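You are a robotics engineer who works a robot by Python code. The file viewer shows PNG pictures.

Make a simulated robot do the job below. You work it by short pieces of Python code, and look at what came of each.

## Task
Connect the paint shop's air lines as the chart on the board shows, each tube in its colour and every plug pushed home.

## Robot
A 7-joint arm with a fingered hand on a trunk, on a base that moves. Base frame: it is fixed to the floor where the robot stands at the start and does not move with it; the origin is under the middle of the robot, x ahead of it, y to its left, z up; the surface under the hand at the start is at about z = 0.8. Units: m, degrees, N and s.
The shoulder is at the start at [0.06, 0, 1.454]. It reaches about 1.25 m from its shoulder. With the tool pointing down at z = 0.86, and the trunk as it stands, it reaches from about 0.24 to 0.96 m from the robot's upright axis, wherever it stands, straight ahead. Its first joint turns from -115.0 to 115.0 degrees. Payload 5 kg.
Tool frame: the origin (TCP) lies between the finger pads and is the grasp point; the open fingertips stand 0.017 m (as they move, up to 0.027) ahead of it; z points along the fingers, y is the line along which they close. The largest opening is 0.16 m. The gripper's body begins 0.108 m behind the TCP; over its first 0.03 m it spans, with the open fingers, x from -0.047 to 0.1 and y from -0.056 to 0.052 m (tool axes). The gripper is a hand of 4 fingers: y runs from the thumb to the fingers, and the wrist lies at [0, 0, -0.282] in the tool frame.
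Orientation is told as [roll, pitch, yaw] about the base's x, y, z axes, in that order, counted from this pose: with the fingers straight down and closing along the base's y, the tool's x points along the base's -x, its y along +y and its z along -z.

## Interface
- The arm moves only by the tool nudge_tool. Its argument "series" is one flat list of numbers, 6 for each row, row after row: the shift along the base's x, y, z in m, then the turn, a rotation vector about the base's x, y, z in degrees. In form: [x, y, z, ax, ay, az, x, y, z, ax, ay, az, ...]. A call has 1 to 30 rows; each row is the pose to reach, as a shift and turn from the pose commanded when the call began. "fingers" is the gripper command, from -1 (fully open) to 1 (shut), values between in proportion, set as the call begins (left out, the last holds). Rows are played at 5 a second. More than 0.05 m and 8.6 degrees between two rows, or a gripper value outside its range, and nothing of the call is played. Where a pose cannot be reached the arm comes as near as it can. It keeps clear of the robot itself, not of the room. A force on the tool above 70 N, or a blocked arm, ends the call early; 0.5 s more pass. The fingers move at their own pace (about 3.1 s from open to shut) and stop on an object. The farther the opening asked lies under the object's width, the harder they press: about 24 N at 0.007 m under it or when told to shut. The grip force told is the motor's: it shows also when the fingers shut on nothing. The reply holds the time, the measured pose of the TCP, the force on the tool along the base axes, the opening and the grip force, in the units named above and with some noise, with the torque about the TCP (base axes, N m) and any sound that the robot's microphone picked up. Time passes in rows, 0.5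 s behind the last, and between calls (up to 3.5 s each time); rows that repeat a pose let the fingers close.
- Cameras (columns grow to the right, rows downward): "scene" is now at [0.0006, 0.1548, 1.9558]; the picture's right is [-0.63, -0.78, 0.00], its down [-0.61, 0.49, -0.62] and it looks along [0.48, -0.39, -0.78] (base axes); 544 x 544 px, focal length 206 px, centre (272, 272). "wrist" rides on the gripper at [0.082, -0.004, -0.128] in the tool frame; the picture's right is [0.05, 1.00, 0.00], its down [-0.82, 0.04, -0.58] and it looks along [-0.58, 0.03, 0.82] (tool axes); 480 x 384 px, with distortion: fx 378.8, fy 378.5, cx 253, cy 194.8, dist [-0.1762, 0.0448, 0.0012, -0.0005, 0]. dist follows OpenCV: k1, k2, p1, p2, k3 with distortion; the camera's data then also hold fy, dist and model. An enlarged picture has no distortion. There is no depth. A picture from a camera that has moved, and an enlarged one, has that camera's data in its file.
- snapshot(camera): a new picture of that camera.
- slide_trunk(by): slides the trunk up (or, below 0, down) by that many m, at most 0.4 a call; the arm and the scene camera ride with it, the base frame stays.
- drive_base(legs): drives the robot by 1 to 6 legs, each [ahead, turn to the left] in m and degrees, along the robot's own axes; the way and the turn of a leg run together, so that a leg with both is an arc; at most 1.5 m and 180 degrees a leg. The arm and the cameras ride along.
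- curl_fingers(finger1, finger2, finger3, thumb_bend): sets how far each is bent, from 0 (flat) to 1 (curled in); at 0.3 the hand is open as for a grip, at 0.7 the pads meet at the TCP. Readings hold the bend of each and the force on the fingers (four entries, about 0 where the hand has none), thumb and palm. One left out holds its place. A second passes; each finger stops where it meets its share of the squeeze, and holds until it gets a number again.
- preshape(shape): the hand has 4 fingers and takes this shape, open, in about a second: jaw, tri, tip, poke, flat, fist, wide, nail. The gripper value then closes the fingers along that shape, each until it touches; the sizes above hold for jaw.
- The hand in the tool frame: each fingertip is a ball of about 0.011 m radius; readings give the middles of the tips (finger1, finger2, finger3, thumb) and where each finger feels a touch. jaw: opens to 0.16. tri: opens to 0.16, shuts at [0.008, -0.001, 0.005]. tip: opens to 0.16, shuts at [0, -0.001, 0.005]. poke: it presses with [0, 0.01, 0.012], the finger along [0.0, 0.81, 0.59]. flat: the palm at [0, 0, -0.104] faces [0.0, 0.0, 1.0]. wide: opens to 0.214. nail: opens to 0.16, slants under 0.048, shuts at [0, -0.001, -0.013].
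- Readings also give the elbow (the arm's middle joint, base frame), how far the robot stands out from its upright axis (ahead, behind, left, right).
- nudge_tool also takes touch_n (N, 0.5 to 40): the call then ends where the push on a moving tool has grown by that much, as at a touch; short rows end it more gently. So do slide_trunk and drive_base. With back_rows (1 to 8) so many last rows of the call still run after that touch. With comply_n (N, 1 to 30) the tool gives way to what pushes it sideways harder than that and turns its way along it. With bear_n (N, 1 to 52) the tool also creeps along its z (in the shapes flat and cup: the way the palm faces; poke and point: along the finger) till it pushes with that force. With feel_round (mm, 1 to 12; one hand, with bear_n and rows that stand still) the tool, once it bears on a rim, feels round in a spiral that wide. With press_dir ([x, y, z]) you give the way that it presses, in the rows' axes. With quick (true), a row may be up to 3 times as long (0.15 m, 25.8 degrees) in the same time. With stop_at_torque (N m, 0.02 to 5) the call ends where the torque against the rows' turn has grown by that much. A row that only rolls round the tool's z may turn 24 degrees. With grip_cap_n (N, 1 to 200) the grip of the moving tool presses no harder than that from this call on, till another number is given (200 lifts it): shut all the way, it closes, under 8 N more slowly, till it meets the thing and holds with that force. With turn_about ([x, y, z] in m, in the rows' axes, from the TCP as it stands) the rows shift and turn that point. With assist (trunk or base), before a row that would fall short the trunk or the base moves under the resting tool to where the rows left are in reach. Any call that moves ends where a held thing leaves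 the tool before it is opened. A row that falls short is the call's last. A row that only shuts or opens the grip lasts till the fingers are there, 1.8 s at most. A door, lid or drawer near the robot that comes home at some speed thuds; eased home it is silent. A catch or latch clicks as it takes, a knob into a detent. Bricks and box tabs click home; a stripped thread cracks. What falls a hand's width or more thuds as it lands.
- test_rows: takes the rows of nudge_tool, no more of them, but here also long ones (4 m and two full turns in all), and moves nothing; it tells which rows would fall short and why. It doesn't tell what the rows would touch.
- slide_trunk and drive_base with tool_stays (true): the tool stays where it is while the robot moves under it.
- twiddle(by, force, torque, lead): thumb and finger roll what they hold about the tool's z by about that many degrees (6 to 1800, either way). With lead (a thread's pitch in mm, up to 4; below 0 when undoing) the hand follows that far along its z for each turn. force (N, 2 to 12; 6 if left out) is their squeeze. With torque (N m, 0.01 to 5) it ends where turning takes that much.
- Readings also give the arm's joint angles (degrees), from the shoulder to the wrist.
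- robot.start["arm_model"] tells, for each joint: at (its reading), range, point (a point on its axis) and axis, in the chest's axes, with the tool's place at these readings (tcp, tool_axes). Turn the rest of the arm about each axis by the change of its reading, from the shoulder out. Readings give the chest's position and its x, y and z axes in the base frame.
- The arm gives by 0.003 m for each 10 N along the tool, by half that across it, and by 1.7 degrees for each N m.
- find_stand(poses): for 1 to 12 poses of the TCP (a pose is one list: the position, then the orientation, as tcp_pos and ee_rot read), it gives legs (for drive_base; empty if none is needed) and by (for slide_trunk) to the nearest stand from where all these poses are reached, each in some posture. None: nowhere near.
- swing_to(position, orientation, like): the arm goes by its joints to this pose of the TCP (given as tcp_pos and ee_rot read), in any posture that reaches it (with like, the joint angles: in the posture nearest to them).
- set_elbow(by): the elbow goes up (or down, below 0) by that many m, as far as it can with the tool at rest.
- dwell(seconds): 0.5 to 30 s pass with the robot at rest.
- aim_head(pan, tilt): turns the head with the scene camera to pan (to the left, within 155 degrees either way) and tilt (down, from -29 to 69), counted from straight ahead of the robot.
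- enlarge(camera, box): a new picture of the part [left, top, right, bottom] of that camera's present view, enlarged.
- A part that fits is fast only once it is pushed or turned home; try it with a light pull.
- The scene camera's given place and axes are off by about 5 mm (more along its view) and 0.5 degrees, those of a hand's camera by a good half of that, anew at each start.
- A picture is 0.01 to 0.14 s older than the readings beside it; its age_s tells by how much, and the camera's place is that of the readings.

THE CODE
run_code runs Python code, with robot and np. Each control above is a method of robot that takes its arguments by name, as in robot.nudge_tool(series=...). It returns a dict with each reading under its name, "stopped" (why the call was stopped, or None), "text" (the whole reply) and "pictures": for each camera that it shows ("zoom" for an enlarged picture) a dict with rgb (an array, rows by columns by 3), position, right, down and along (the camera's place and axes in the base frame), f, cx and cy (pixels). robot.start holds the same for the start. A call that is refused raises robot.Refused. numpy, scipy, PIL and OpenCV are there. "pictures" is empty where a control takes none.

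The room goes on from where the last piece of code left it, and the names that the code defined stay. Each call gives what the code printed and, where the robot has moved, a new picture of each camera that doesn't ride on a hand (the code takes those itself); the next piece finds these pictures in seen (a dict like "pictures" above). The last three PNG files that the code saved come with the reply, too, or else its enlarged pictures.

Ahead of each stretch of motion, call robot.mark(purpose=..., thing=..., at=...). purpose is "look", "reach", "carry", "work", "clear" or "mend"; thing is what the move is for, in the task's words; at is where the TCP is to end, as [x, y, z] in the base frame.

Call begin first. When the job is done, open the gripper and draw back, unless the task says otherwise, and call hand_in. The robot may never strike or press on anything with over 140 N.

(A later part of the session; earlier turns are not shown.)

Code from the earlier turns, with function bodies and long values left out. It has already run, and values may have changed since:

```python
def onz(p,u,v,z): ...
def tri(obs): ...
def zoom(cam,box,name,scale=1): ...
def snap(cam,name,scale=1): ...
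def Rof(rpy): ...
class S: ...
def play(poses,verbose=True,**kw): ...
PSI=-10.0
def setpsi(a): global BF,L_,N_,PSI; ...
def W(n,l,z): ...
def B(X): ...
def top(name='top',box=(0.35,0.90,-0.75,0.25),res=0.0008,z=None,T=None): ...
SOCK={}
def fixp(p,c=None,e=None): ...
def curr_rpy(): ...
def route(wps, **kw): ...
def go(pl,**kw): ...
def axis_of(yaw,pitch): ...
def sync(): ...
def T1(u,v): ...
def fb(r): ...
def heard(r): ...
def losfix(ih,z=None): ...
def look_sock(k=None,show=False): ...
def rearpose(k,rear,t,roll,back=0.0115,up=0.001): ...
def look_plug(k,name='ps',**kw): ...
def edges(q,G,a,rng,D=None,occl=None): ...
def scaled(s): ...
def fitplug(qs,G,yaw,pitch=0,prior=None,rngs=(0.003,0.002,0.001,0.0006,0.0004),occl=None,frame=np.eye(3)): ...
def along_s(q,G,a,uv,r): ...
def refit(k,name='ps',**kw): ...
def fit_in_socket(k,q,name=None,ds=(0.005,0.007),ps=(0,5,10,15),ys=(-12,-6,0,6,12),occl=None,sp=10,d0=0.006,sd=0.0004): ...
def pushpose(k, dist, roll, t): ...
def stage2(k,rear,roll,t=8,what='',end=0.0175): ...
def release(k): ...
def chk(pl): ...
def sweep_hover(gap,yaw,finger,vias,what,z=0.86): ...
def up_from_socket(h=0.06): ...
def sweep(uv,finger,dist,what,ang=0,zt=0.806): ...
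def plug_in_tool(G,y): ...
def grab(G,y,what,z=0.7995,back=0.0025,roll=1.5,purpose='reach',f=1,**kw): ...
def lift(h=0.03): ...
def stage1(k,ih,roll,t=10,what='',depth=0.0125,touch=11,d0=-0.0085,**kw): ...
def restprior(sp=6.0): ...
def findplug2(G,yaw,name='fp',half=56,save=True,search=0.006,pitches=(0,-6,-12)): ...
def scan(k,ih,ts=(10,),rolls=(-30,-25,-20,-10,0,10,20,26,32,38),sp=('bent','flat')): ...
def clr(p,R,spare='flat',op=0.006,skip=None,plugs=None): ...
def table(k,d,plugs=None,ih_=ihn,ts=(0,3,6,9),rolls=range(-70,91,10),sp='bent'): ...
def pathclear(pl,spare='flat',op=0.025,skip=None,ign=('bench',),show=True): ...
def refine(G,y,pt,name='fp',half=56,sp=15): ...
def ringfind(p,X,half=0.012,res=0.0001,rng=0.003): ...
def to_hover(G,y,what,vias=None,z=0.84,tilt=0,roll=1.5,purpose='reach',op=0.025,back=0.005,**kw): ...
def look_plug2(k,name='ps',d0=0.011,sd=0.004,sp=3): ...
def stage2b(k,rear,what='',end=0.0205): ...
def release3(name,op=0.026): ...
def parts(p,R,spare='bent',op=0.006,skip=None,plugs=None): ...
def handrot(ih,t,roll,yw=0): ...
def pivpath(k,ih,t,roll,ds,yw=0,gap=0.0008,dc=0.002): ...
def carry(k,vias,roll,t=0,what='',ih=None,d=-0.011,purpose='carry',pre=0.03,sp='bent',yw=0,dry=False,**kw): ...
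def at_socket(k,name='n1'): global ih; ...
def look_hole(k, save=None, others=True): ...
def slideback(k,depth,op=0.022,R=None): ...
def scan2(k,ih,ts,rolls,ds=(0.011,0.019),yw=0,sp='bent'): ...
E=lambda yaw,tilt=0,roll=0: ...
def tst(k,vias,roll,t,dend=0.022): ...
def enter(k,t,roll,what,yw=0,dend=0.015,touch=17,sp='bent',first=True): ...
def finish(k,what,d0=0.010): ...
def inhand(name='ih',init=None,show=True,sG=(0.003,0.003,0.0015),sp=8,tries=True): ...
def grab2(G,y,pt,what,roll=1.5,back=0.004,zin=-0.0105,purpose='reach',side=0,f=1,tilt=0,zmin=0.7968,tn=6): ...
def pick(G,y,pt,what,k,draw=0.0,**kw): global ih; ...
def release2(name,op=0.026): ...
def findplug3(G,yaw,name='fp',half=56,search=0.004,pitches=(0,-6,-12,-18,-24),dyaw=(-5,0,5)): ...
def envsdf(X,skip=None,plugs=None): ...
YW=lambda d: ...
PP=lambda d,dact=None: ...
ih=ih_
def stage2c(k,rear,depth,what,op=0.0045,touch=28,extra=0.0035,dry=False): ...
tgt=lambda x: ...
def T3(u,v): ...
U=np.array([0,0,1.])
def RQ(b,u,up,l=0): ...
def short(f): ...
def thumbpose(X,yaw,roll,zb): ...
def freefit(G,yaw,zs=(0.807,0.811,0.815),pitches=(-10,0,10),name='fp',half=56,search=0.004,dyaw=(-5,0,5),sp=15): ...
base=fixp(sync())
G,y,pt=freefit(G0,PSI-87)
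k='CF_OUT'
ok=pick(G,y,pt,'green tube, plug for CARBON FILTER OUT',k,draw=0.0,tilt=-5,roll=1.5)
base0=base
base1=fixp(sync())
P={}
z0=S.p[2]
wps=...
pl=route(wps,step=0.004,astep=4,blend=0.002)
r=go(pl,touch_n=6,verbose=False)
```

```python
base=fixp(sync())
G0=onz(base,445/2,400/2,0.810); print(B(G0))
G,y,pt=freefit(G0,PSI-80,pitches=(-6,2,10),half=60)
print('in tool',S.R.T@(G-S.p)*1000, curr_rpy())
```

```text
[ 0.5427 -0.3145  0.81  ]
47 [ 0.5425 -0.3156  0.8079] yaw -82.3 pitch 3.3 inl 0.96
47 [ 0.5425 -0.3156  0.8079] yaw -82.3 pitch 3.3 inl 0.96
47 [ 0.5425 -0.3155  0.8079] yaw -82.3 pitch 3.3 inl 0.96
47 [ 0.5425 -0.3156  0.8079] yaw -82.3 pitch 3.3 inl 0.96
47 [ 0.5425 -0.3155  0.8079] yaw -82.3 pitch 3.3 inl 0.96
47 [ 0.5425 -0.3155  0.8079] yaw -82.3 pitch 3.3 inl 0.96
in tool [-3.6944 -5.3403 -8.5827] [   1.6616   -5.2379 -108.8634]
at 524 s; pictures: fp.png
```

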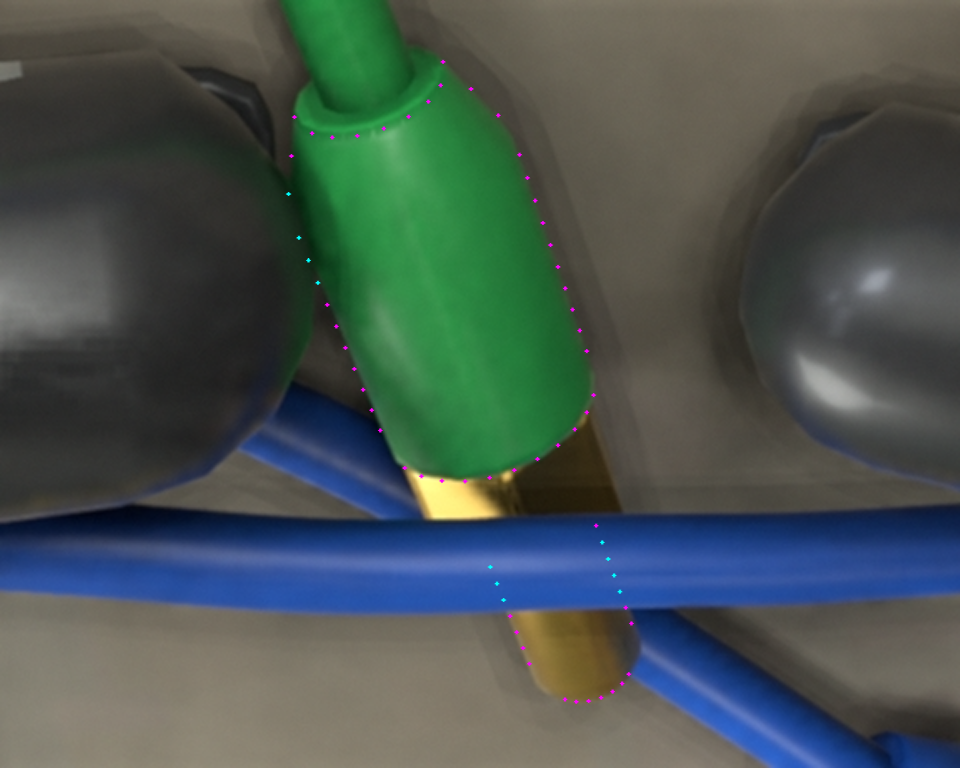

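```python
sync()
e0=np.array(curr_rpy()); p0=S.p.copy()
rows=[]
for a in (3,7,10,12,12):
    R=Rof(e0+np.array([0,0,a]))
    g=np.array([-0.0040,-0.0053+0.0015*a/12,-0.0086])
    p=G-R@g; p[2]=p0[2]-0.0003
    rows.append((p,R))
robot.mark(purpose='reach',thing='green tube, plug for CARBON FILTER OUT',at=list(map(float,rows[-1][0])))
r=play(rows,fingers=1,verbose=False); print(fb(r))
r=S.last
sync()
ih=inhand('ih',init=(np.array([-0.004,-0.0024,-0.007]),0.0,0.0),sG=(0.002,0.003,0.002))
```

```text
{'stopped': None, 'tcp_pos': [0.487, -0.3976, 0.8014], 'force': [0.5, 0.4, 1.9], 'opening': 0.0076, 'finger_force': 8.0, 'finger forces': [0.1, 4.2, 0.0, 0.0, 3.9, 0.1], 'bend': [0.05, 0.74, 0.07, 0.58], 'touch': [None, [-0.0031, 0.0047, -0.0044], None, [0.0009, -0.0084, -0.0089]]}
in hand G [-4.4 -2.  -6.8] yaw 5.7 pitch -5.8 inl 0.93 score 23 scale 0.991
at 526 s; pictures: scene, ih.png
```

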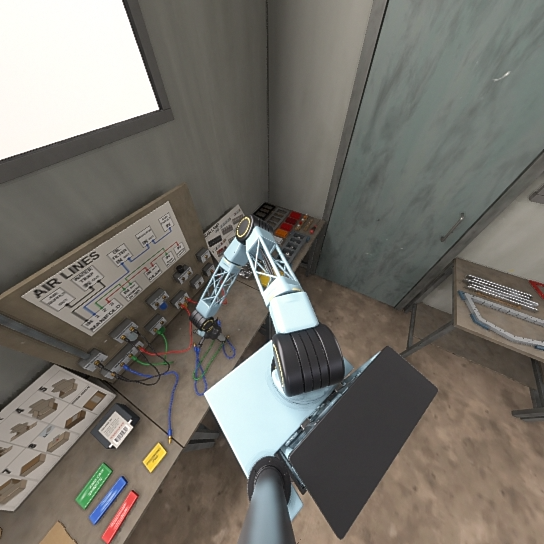

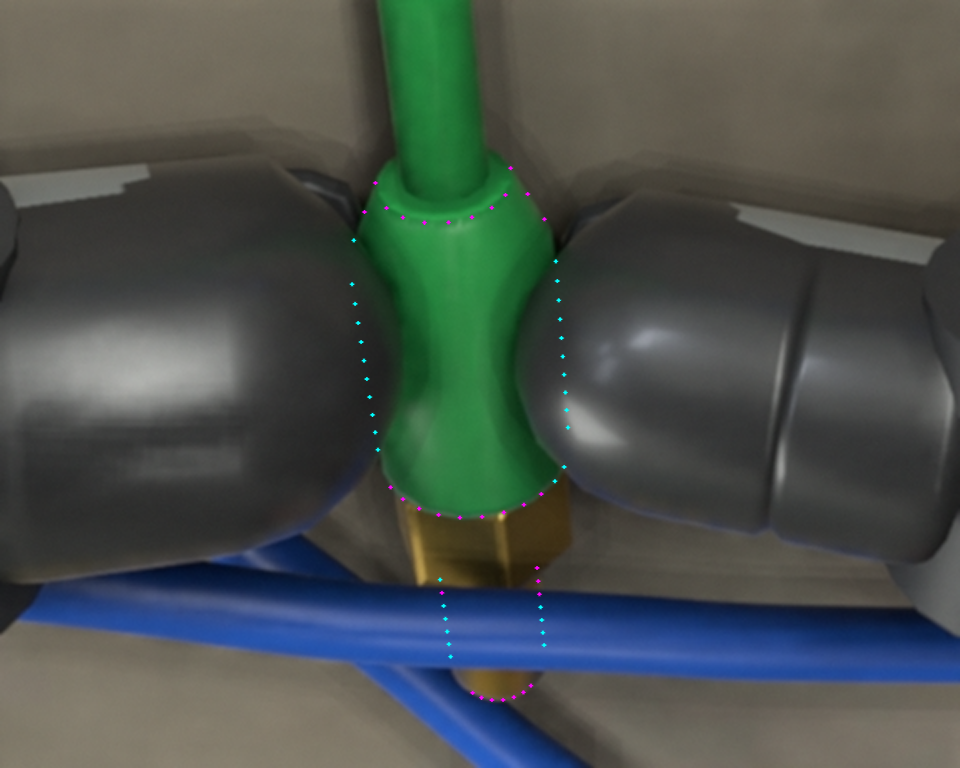

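```python
p0,R=S.p.copy(),S.R.copy()
a=axis_of(curr_rpy()[2],0)
rows=[(p0,R),(p0,R)]+[(p0-a*b+U*h,R) for b,h in ((0.002,0.0015),(0.008,0.003),(0.016,0.006),(0.024,0.014),(0.028,0.028))]
robot.mark(purpose='carry',thing='green tube, plug for CARBON FILTER OUT',at=list(map(float,SOCK[k]-N_*0.05)))
r=play(rows,verbose=False); print(fb(r))
sync()
ih=inhand('ih',init=ih,sG=(0.001,0.003,0.002))
top('t0')
```

```text
{'stopped': None, 'tcp_pos': [0.49, -0.3694, 0.8294], 'force': [-0.4, -0.5, -0.5], 'opening': 0.0032, 'finger_force': 23.3, 'finger forces': [0.0, 18.0, 0.1, 0.0, 18.4, 0.1], 'bend': [0.23, 0.74, 0.23, 0.59], 'touch': [None, [-0.0037, 0.0034, -0.0045], None, [-0.0011, -0.0075, -0.0044]]}
in hand G [-3.6 -2.1 -7.1] yaw 1.3 pitch -6.1 inl 0.89 score 27 scale 0.991
at 529 s; pictures: scene, ih.png, t0.png
```

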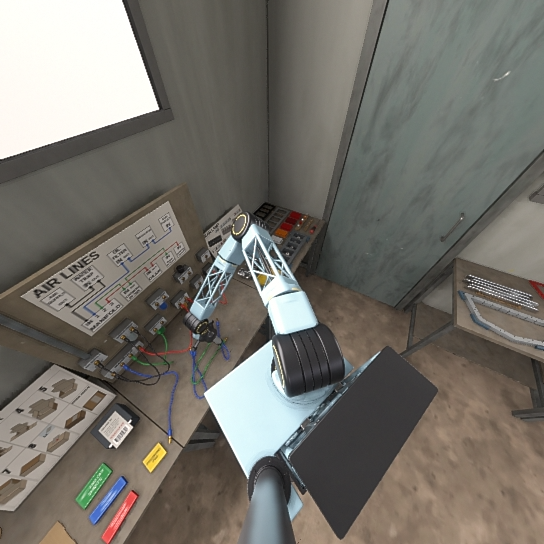

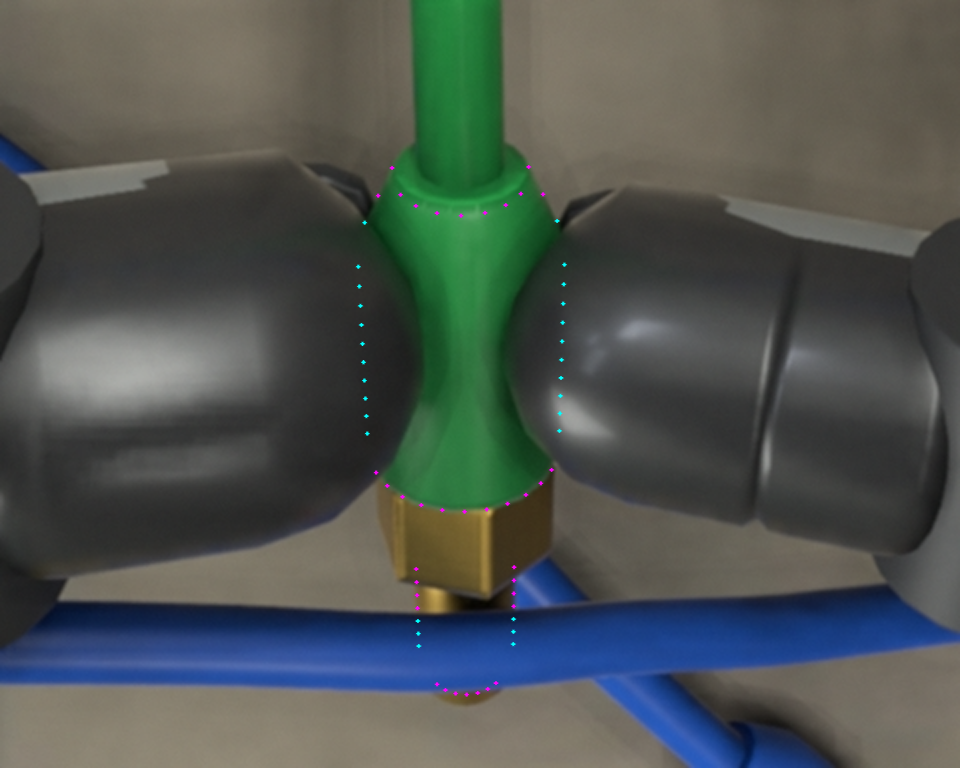

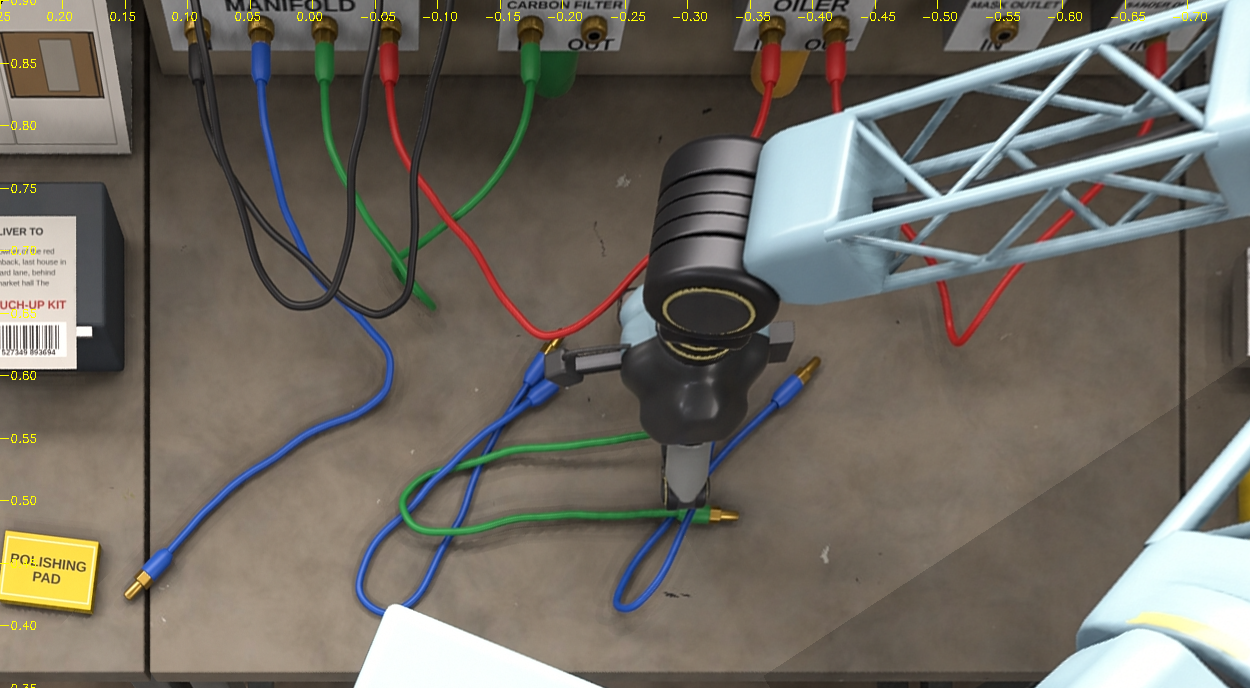

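```python
sync()
wps=[(W(0.543,-0.275,0.87),E(-88,18,2)),(W(0.54,-0.27,0.93),E(-88,22,2))]
pl=route(wps,step=0.022,astep=8)
print(len(pl),chk(pl)); pathclear(pl,'bent',0.006)
robot.mark(purpose='carry',thing='green tube, plug for MASK OUTLET',at=list(map(float,SOCK['MASK']-N_*0.05)))
r=go(pl,verbose=False); print(fb(r))
snap('wrist','n1',2); top('t0')
```

```text
7 True
clear 104 100 97 95 95 95 96 plugOIL_IN
{'stopped': None, 'tcp_pos': [0.4857, -0.3554, 0.9328], 'force': [0.2, -0.1, -1.4], 'opening': 0.0017, 'finger_force': 23.8, 'finger forces': [0.1, 22.2, 0.0, 0.1, 23.5, 0.1], 'bend': [0.27, 0.74, 0.26, 0.59], 'touch': [None, [-0.0029, 0.0047, -0.004], None, [-0.0004, -0.0083, -0.0048]]}
at 532 s; pictures: scene, n1.png, t0.png
```

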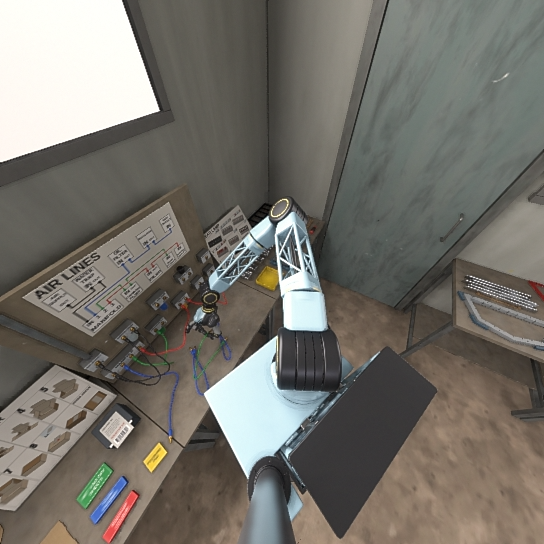

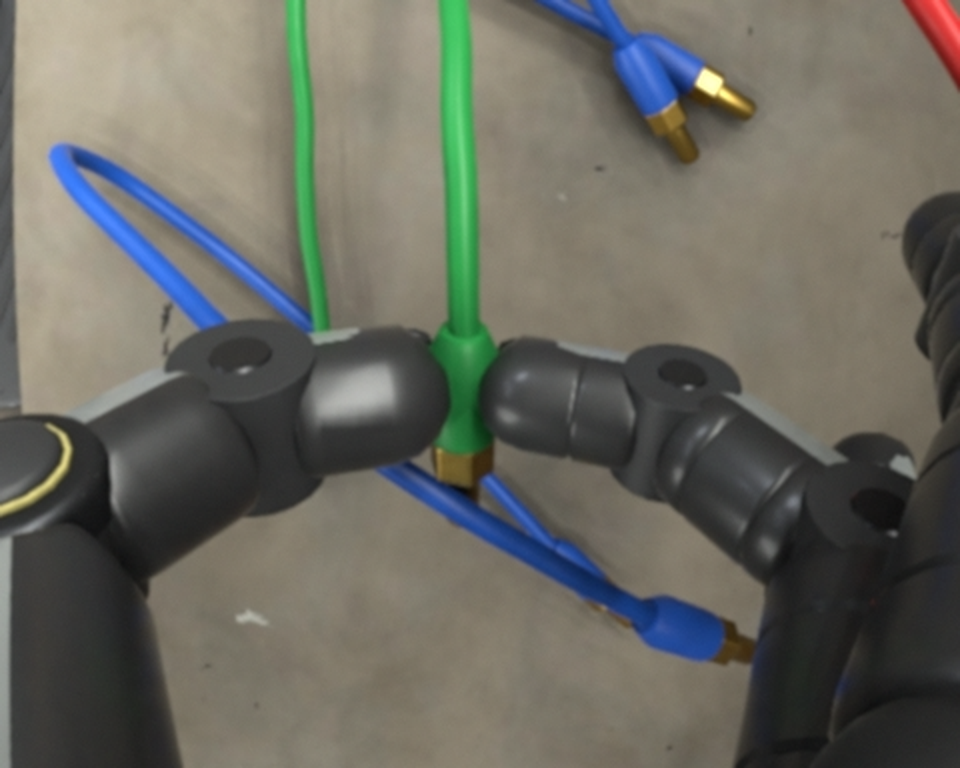

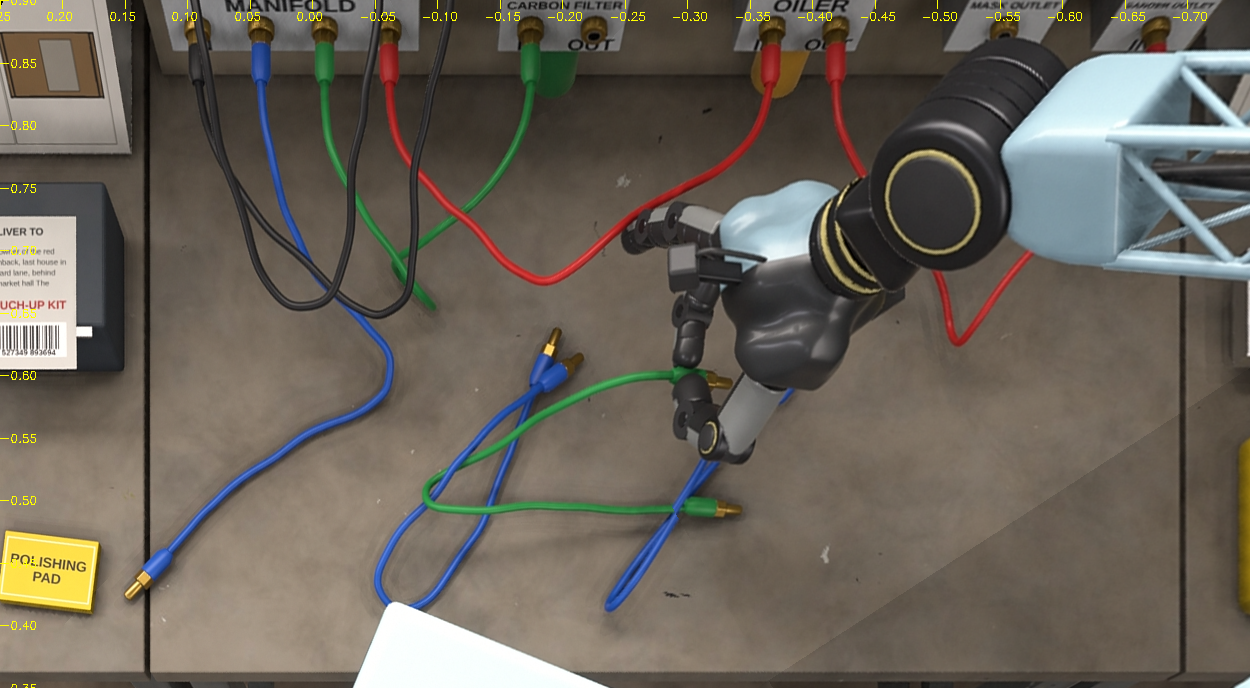

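```python
sync()
wps=[(W(0.515,-0.272,0.93),E(-90,34,2)),(W(0.50,-0.262,0.945),E(-92,48,2))]
pl=route(wps,step=0.02,astep=8)
print(len(pl),chk(pl)); pathclear(pl,'bent',0.006)
robot.mark(purpose='mend',thing='green tube, shedding the blue strand',at=list(map(float,wps[-1][0])))
r=go(pl,verbose=False); print(fb(r),heard(r))
snap('wrist','n1',2); top('t0')
```

```text
5 True
clear 102 113 124 135 138 plugOIL_IN
{'stopped': None, 'tcp_pos': [0.4501, -0.3404, 0.9472], 'force': [-0.5, 0.4, 0.0], 'opening': 0.0017, 'finger_force': 23.6, 'finger forces': [0.0, 22.0, 0.1, 0.1, 23.7, 0.1], 'bend': [0.27, 0.74, 0.26, 0.59], 'touch': [None, [-0.0012, 0.0041, -0.0044], None, [0.0004, -0.0083, -0.004]]} None
at 533 s; pictures: scene, n1.png, t0.png
```

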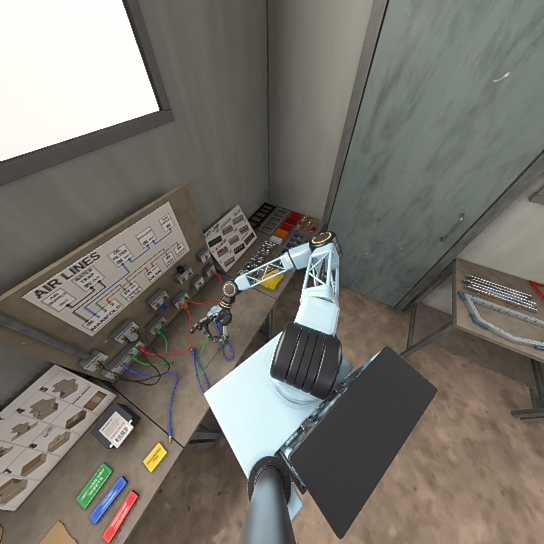

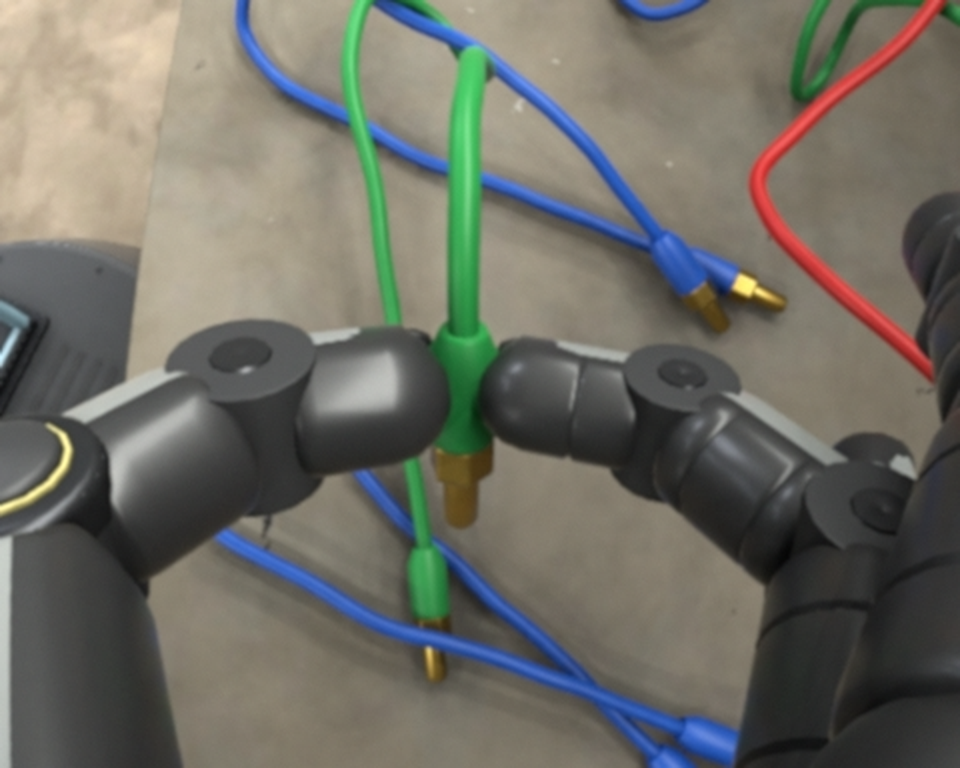

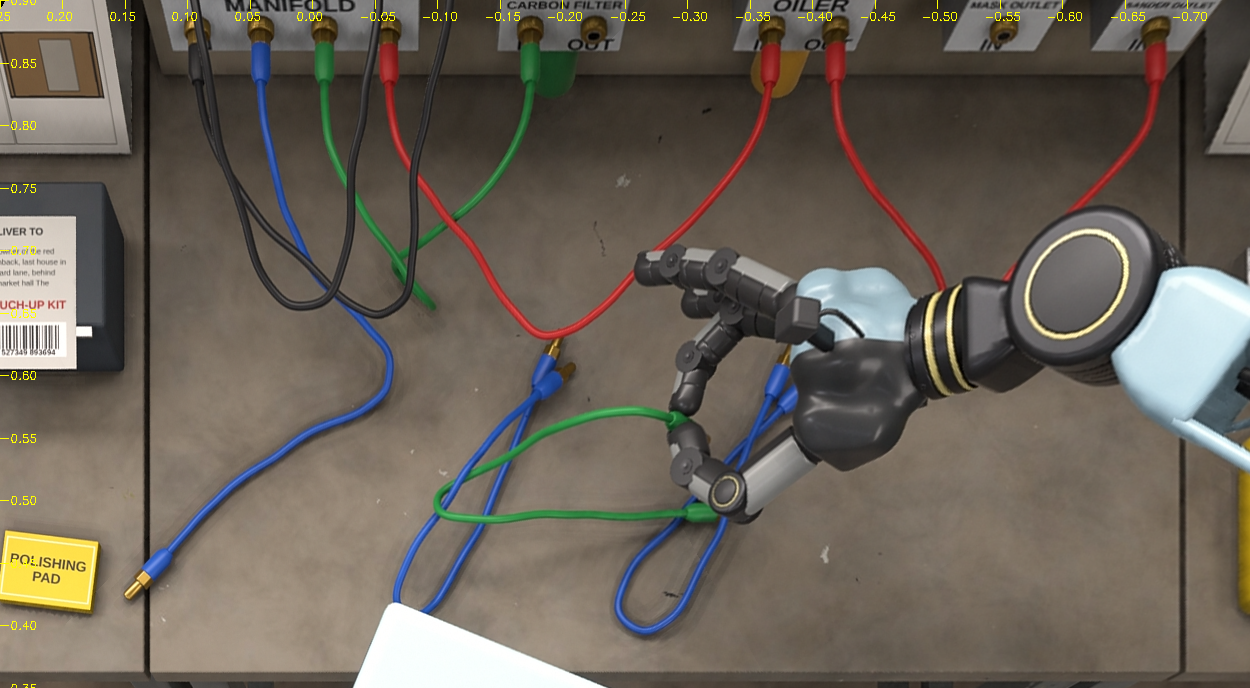

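```python
sync()
wps=[(W(0.52,-0.25,1.06),E(-90,10,0)),(W(0.545,-0.26,1.22),E(-88,-15,0)),(W(0.555,-0.30,1.37),E(-85,-20,0))]
pl=route(wps,step=0.032,astep=8)
ok=chk(pl); print(len(pl),ok); pathclear(pl,'bent',0.006)
if ok:
    robot.mark(purpose='carry',thing='green tube, plug for MASK OUTLET',at=list(map(float,SOCK['MASK']-N_*0.05)))
    r=go(pl,verbose=False); print(fb(r),heard(r))
    top('t0')
```

```text
16 True
clear 138 141 149 158 154 154 161 172 184 193 190 187 185 183 181 180 plugOIL_IN
['heard: thud']
{'stopped': None, 'tcp_pos': [0.4947, -0.3882, 1.3701], 'force': [0.2, -0.1, -1.2], 'opening': 0.002, 'finger_force': 23.6, 'finger forces': [0.0, 23.4, 0.1, 0.1, 24.1, 0.0], 'bend': [0.27, 0.74, 0.26, 0.86], 'touch': [None, [0.0001, 0.0045, -0.0045], None, [0.0012, -0.0075, -0.0051]]} None
at 538 s; pictures: scene, t0.png
```

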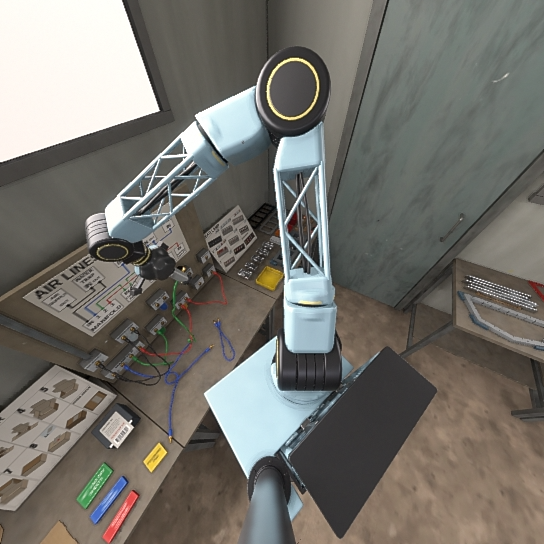

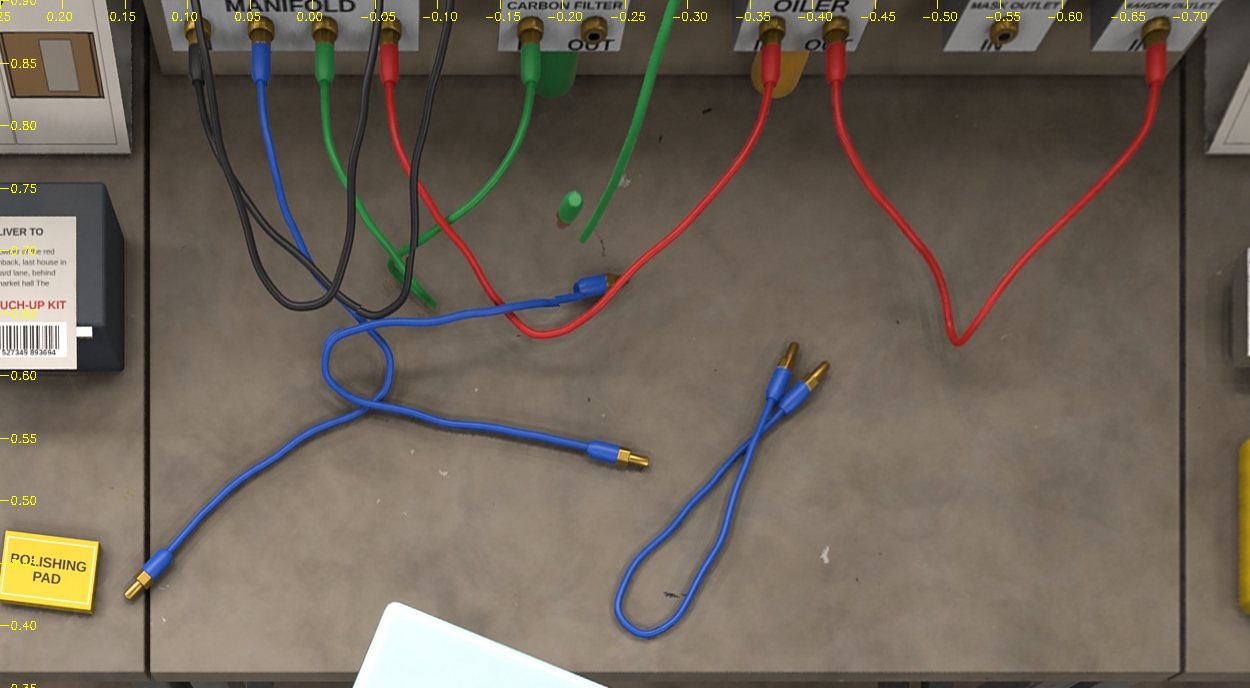

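```python
k='MASK'
ih=inhand('ih',init=ih,sG=(0.001,0.003,0.002))
for yw in (0,-3):
    scan2(k,ih,(0,3,6,9),(-40,-30,-20,20,25,30,35,40,45),ds=(0.011,0.019,0.022),yw=yw)
top('t0')
```

```text
in hand G [-4.7 -1.9 -6.2] yaw 0.3 pitch -0.5 inl 0.93 score 34 scale 0.987
MASK t 0 -40:-17/-15/-18 -30:-17/-15/-18 -20:-17/-15/-18 20:-7/-15/-18 25:-7/-15/-18 30:-7/-15/-18 35:-8/-16/-19 40:-9/-17/-20 45:-8/-16/-19
MASK t 3 -40:-9/-17/-15 -30:-10/-17/-15 -20:-10/-17/-15 20:-1/-7/-10 25:-1/-7/-10 30:0/-8/-11 35:0/-8/-11 40:0/-8/-11 45:0/-8/-11
MASK t 6 -40:-1/-9/-12 -30:-4/-12/-15 -20:-3/-10/-13 20:-1/-5/-5 25:1/-4/-5 30:4/-1/-4 35:6/-1/-3 40:6/-0/-3 45:5/-0/-3
MASK t 9 -40:6/-2/-5 -30:3/-5/-8 -20:3/-5/-8 20:-1/-4/-4 25:2/1/-1 30:9/3/1 35:10/4/2 40:8/4/2 45:6/4/2
MASK t 0 -40:-15/-15/-18 -30:-15/-16/-18 -20:-17/-17/-20 20:-5/-13/-15 25:-6/-13/-16 30:-6/-14/-17 35:-8/-16/-19 40:-10/-17/-20 45:-9/-16/-19
MASK t 3 -40:-7/-15/-17 -30:-9/-16/-16 -20:-10/-17/-15 20:-4/-6/-9 25:-2/-6/-9 30:1/-7/-10 35:0/-8/-11 40:-0/-8/-11 45:-1/-9/-12
MASK t 6 -40:0/-8/-10 -30:-2/-9/-12 -20:-2/-10/-13 20:-4/-3/-4 25:-0/-3/-4 30:5/-0/-3 35:6/-1/-3 40:6/-1/-4 45:5/-2/-5
MASK t 9 -40:6/-1/-3 -30:4/-3/-6 -20:1/-4/-7 20:-3/-2/-2 25:1/2/1 30:8/4/2 35:11/5/2 40:9/5/2 45:7/4/1
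at 545 s; pictures: ih.png, t0.png
```

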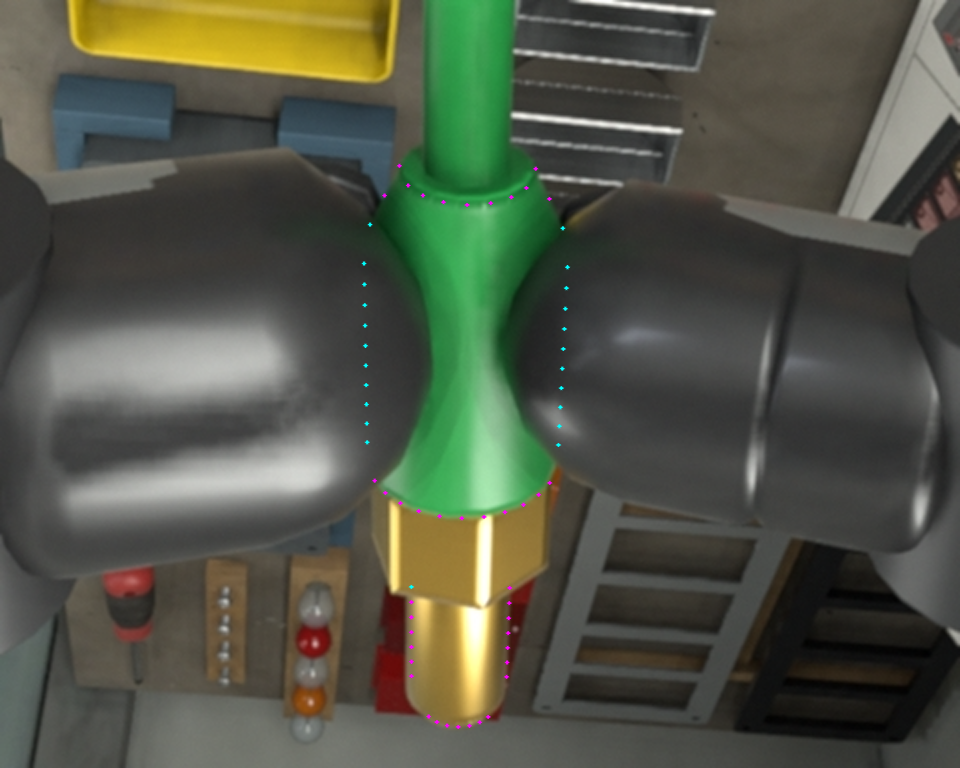

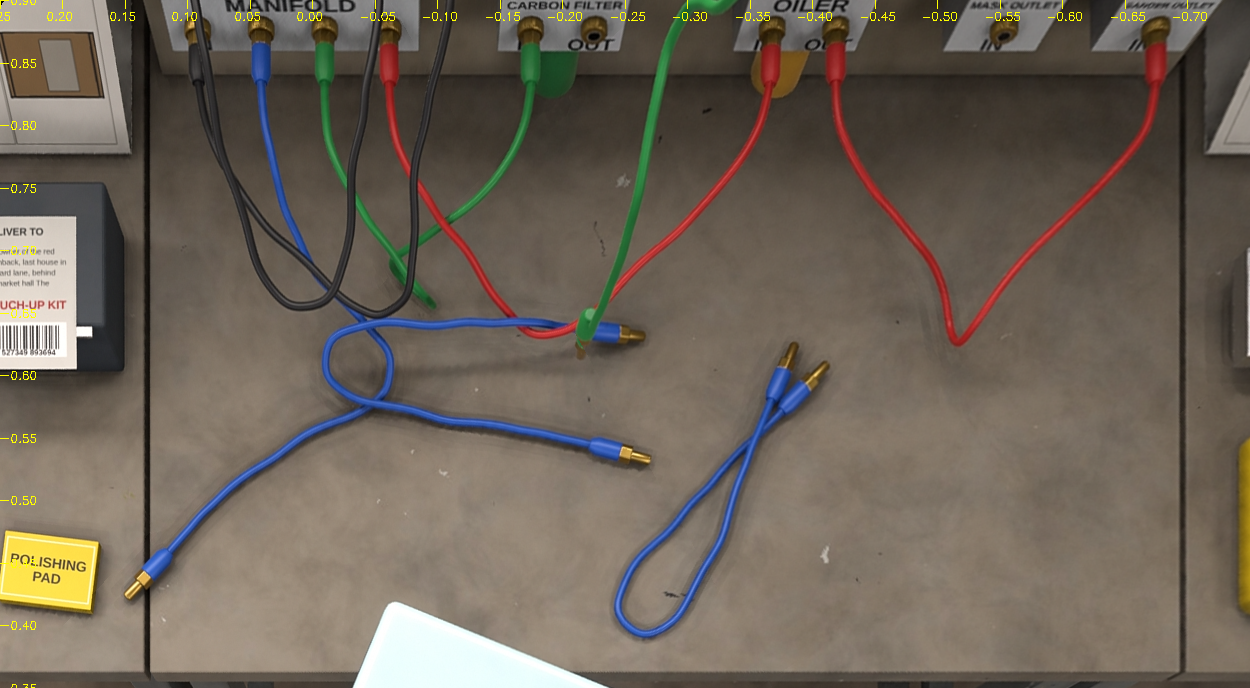

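```python
sync()
vias=[(W(0.525,-0.46,1.34),E(-80,-18)),(W(0.51,-0.505,1.25),E(-75,-15)),(W(0.515,-0.58,1.15),E(-60,-10,5)),(W(0.58,-0.585,1.03),E(-25,-8,22)),(W(0.67,-0.53,0.95),E(-5,-7,33))]
print(tst(k,vias,35,8))
carry(k,vias,35,t=8,ih=ih,dry=True,step=0.035)
```

```text
every row is in reach
clear 185 190 196 201 207 212 217 221 221 220 211 197 184 171 159 148 134 116 101 85 55 32 19 17 plugSAND
at 548 s; pictures: scene
```

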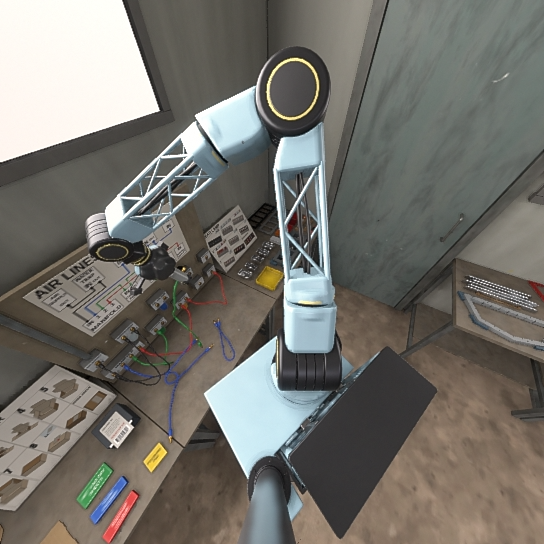

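```python
carry(k,vias,35,t=8,what='green tube, plug for MASK OUTLET',ih=ih,step=0.035)
top('t0')
at_socket(k)
```

```text
clear 185 190 196 201 207 212 217 221 221 220 211 197 184 171 159 148 134 116 101 85 55 32 19 17 plugSAND
24 {'stopped': None, 'clock': 557.3, 'tcp_pos': [0.6518, -0.6121, 0.9067], 'ee_rot': [35.5, -7.0, -14.6], 'force': [0.7, 1.2, -1.1], 'moment': [0.0, -0.01, 0.0], 'opening': 0.002, 'finger_force': 23.7, 'joint angles': [45.8, 104.9, 71.5, 71.3, -59.7, 59.3, -97.5]}
{'stopped': None, 'tcp_pos': [0.6518, -0.6121, 0.9067], 'force': [0.7, 1.2, -1.1], 'opening': 0.002, 'finger_force': 23.7, 'finger forces': [0.0, 24.1, 0.0, 0.0, 24.3, 0.1], 'bend': [0.27, 0.74, 0.26, 0.86], 'touch': [None, [-0.0012, 0.0039, -0.0044], None, [-0.0001, -0.0075, -0.0048]]}
holes [('MASK', 0.6, [0.3, 0.7])] offset [0.2 0.4 0.6]
in hand G [-5.3 -2.  -5.8] yaw -0.1 pitch 0.3 inl 0.92 score 30 scale 0.988
tip from mouth (n,l,z) mm [-9.3  2.6 -1. ] plug yaw -5.4 pitch 7.2
at 557 s; pictures: scene, t0.png, ih.png, n1.png
```

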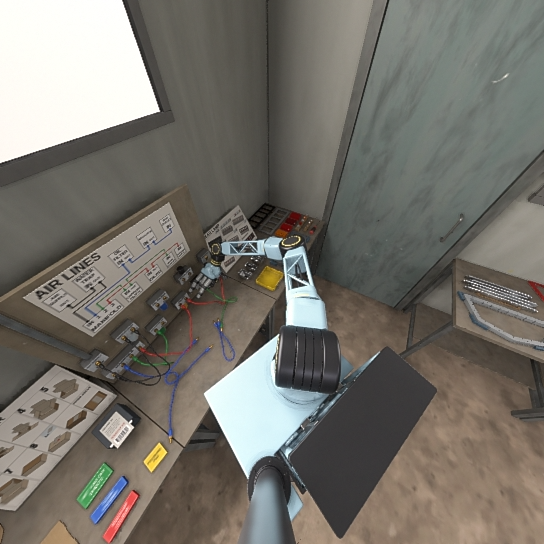

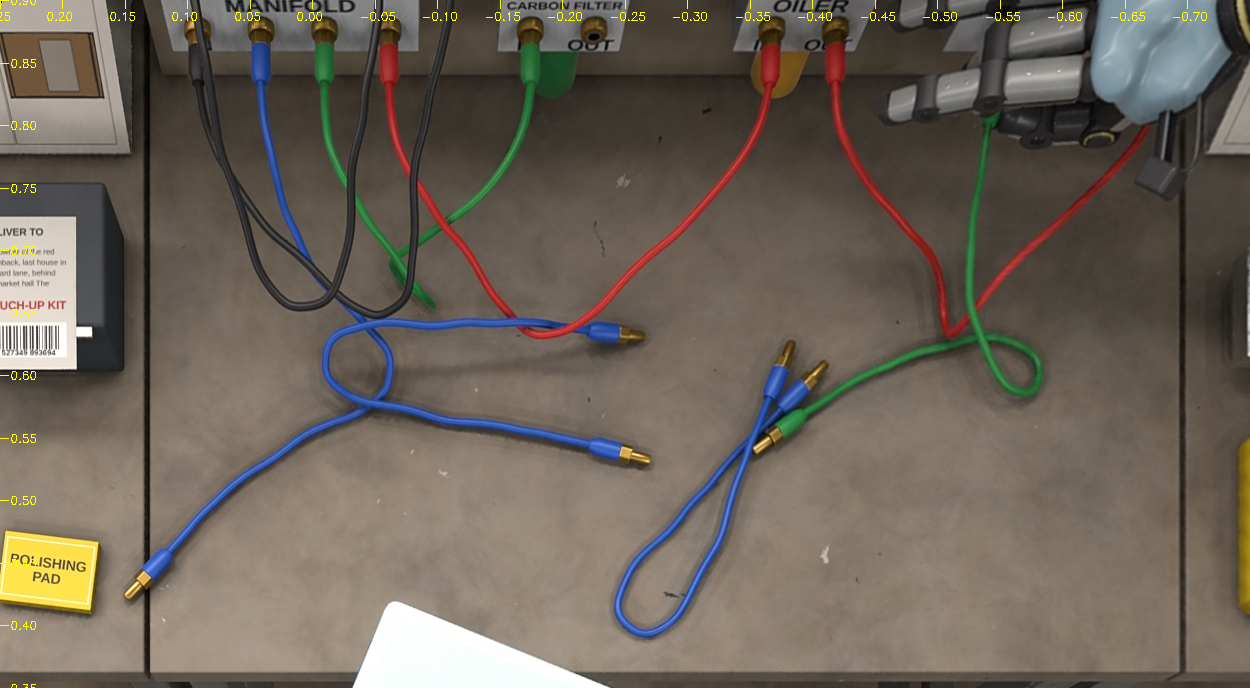

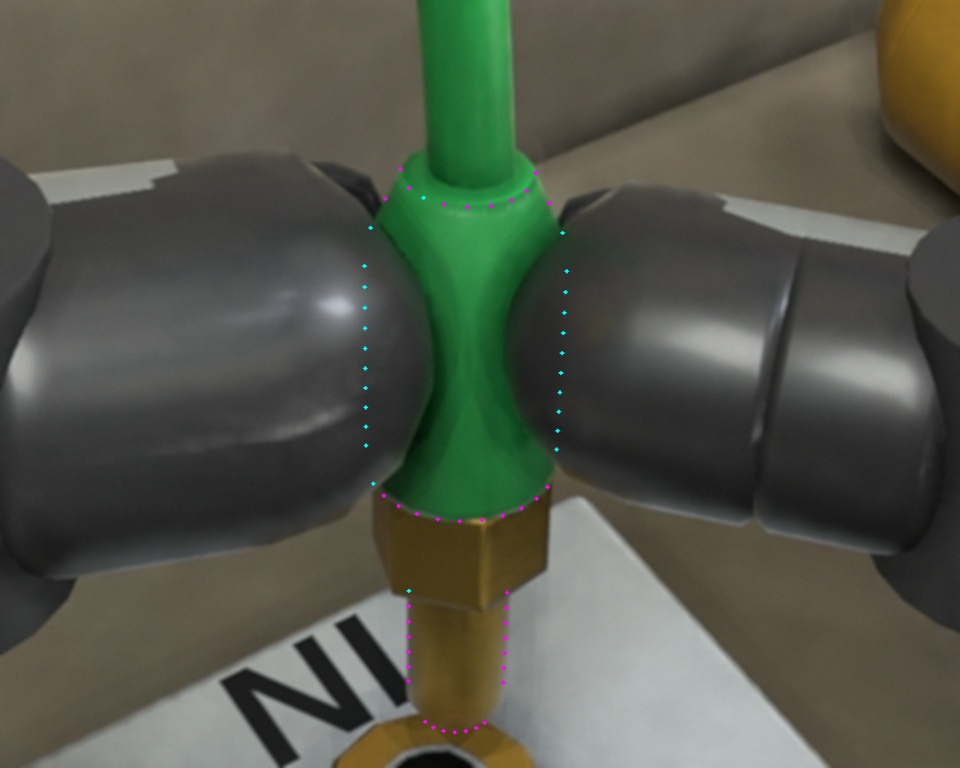

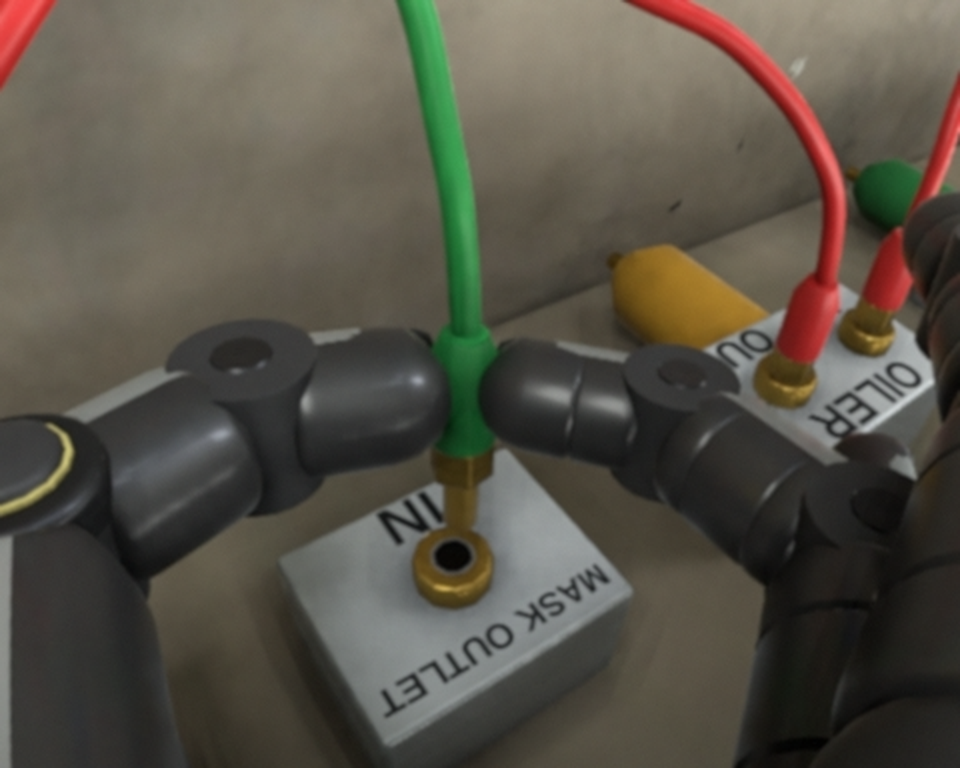

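```python
r=enter(k,7.5,35,'green plug into MASK OUTLET')
```

```text
holes [('MASK', 0.44, [0.1, 0.5])] offset [0.2 0.2 0.4]
tip from mouth (n,l,z) mm [-3.3  0.4 -0.3] plug yaw -4.5 pitch 6.2
clear 15 14 13 12 12 11 9 8 7 bossGUN
{'stopped': None, 'tcp_pos': [0.663, -0.6195, 0.9069], 'force': [-3.3, 0.7, -1.1], 'opening': 0.002, 'finger_force': 23.8, 'finger forces': [0.0, 24.7, 0.0, 0.0, 24.8, 0.0], 'bend': [0.27, 0.74, 0.26, 0.86], 'touch': [None, [-0.0006, 0.0045, -0.0042], None, [0.0006, -0.0079, -0.0052]]}
{'stopped': None, 'tcp_pos': [0.6711, -0.622, 0.9101], 'force': [-13.9, 2.9, -0.8], 'opening': 0.0013, 'finger_force': 23.9, 'finger forces': [0.1, 25.3, 0.1, 0.0, 25.7, 0.0], 'bend': [0.27, 0.74, 0.26, 0.86], 'touch': [None, [-0.0029, 0.0048, -0.0041], None, [-0.0024, -0.008, -0.0044]]}
at 561 s; pictures: scene, n2.png
```

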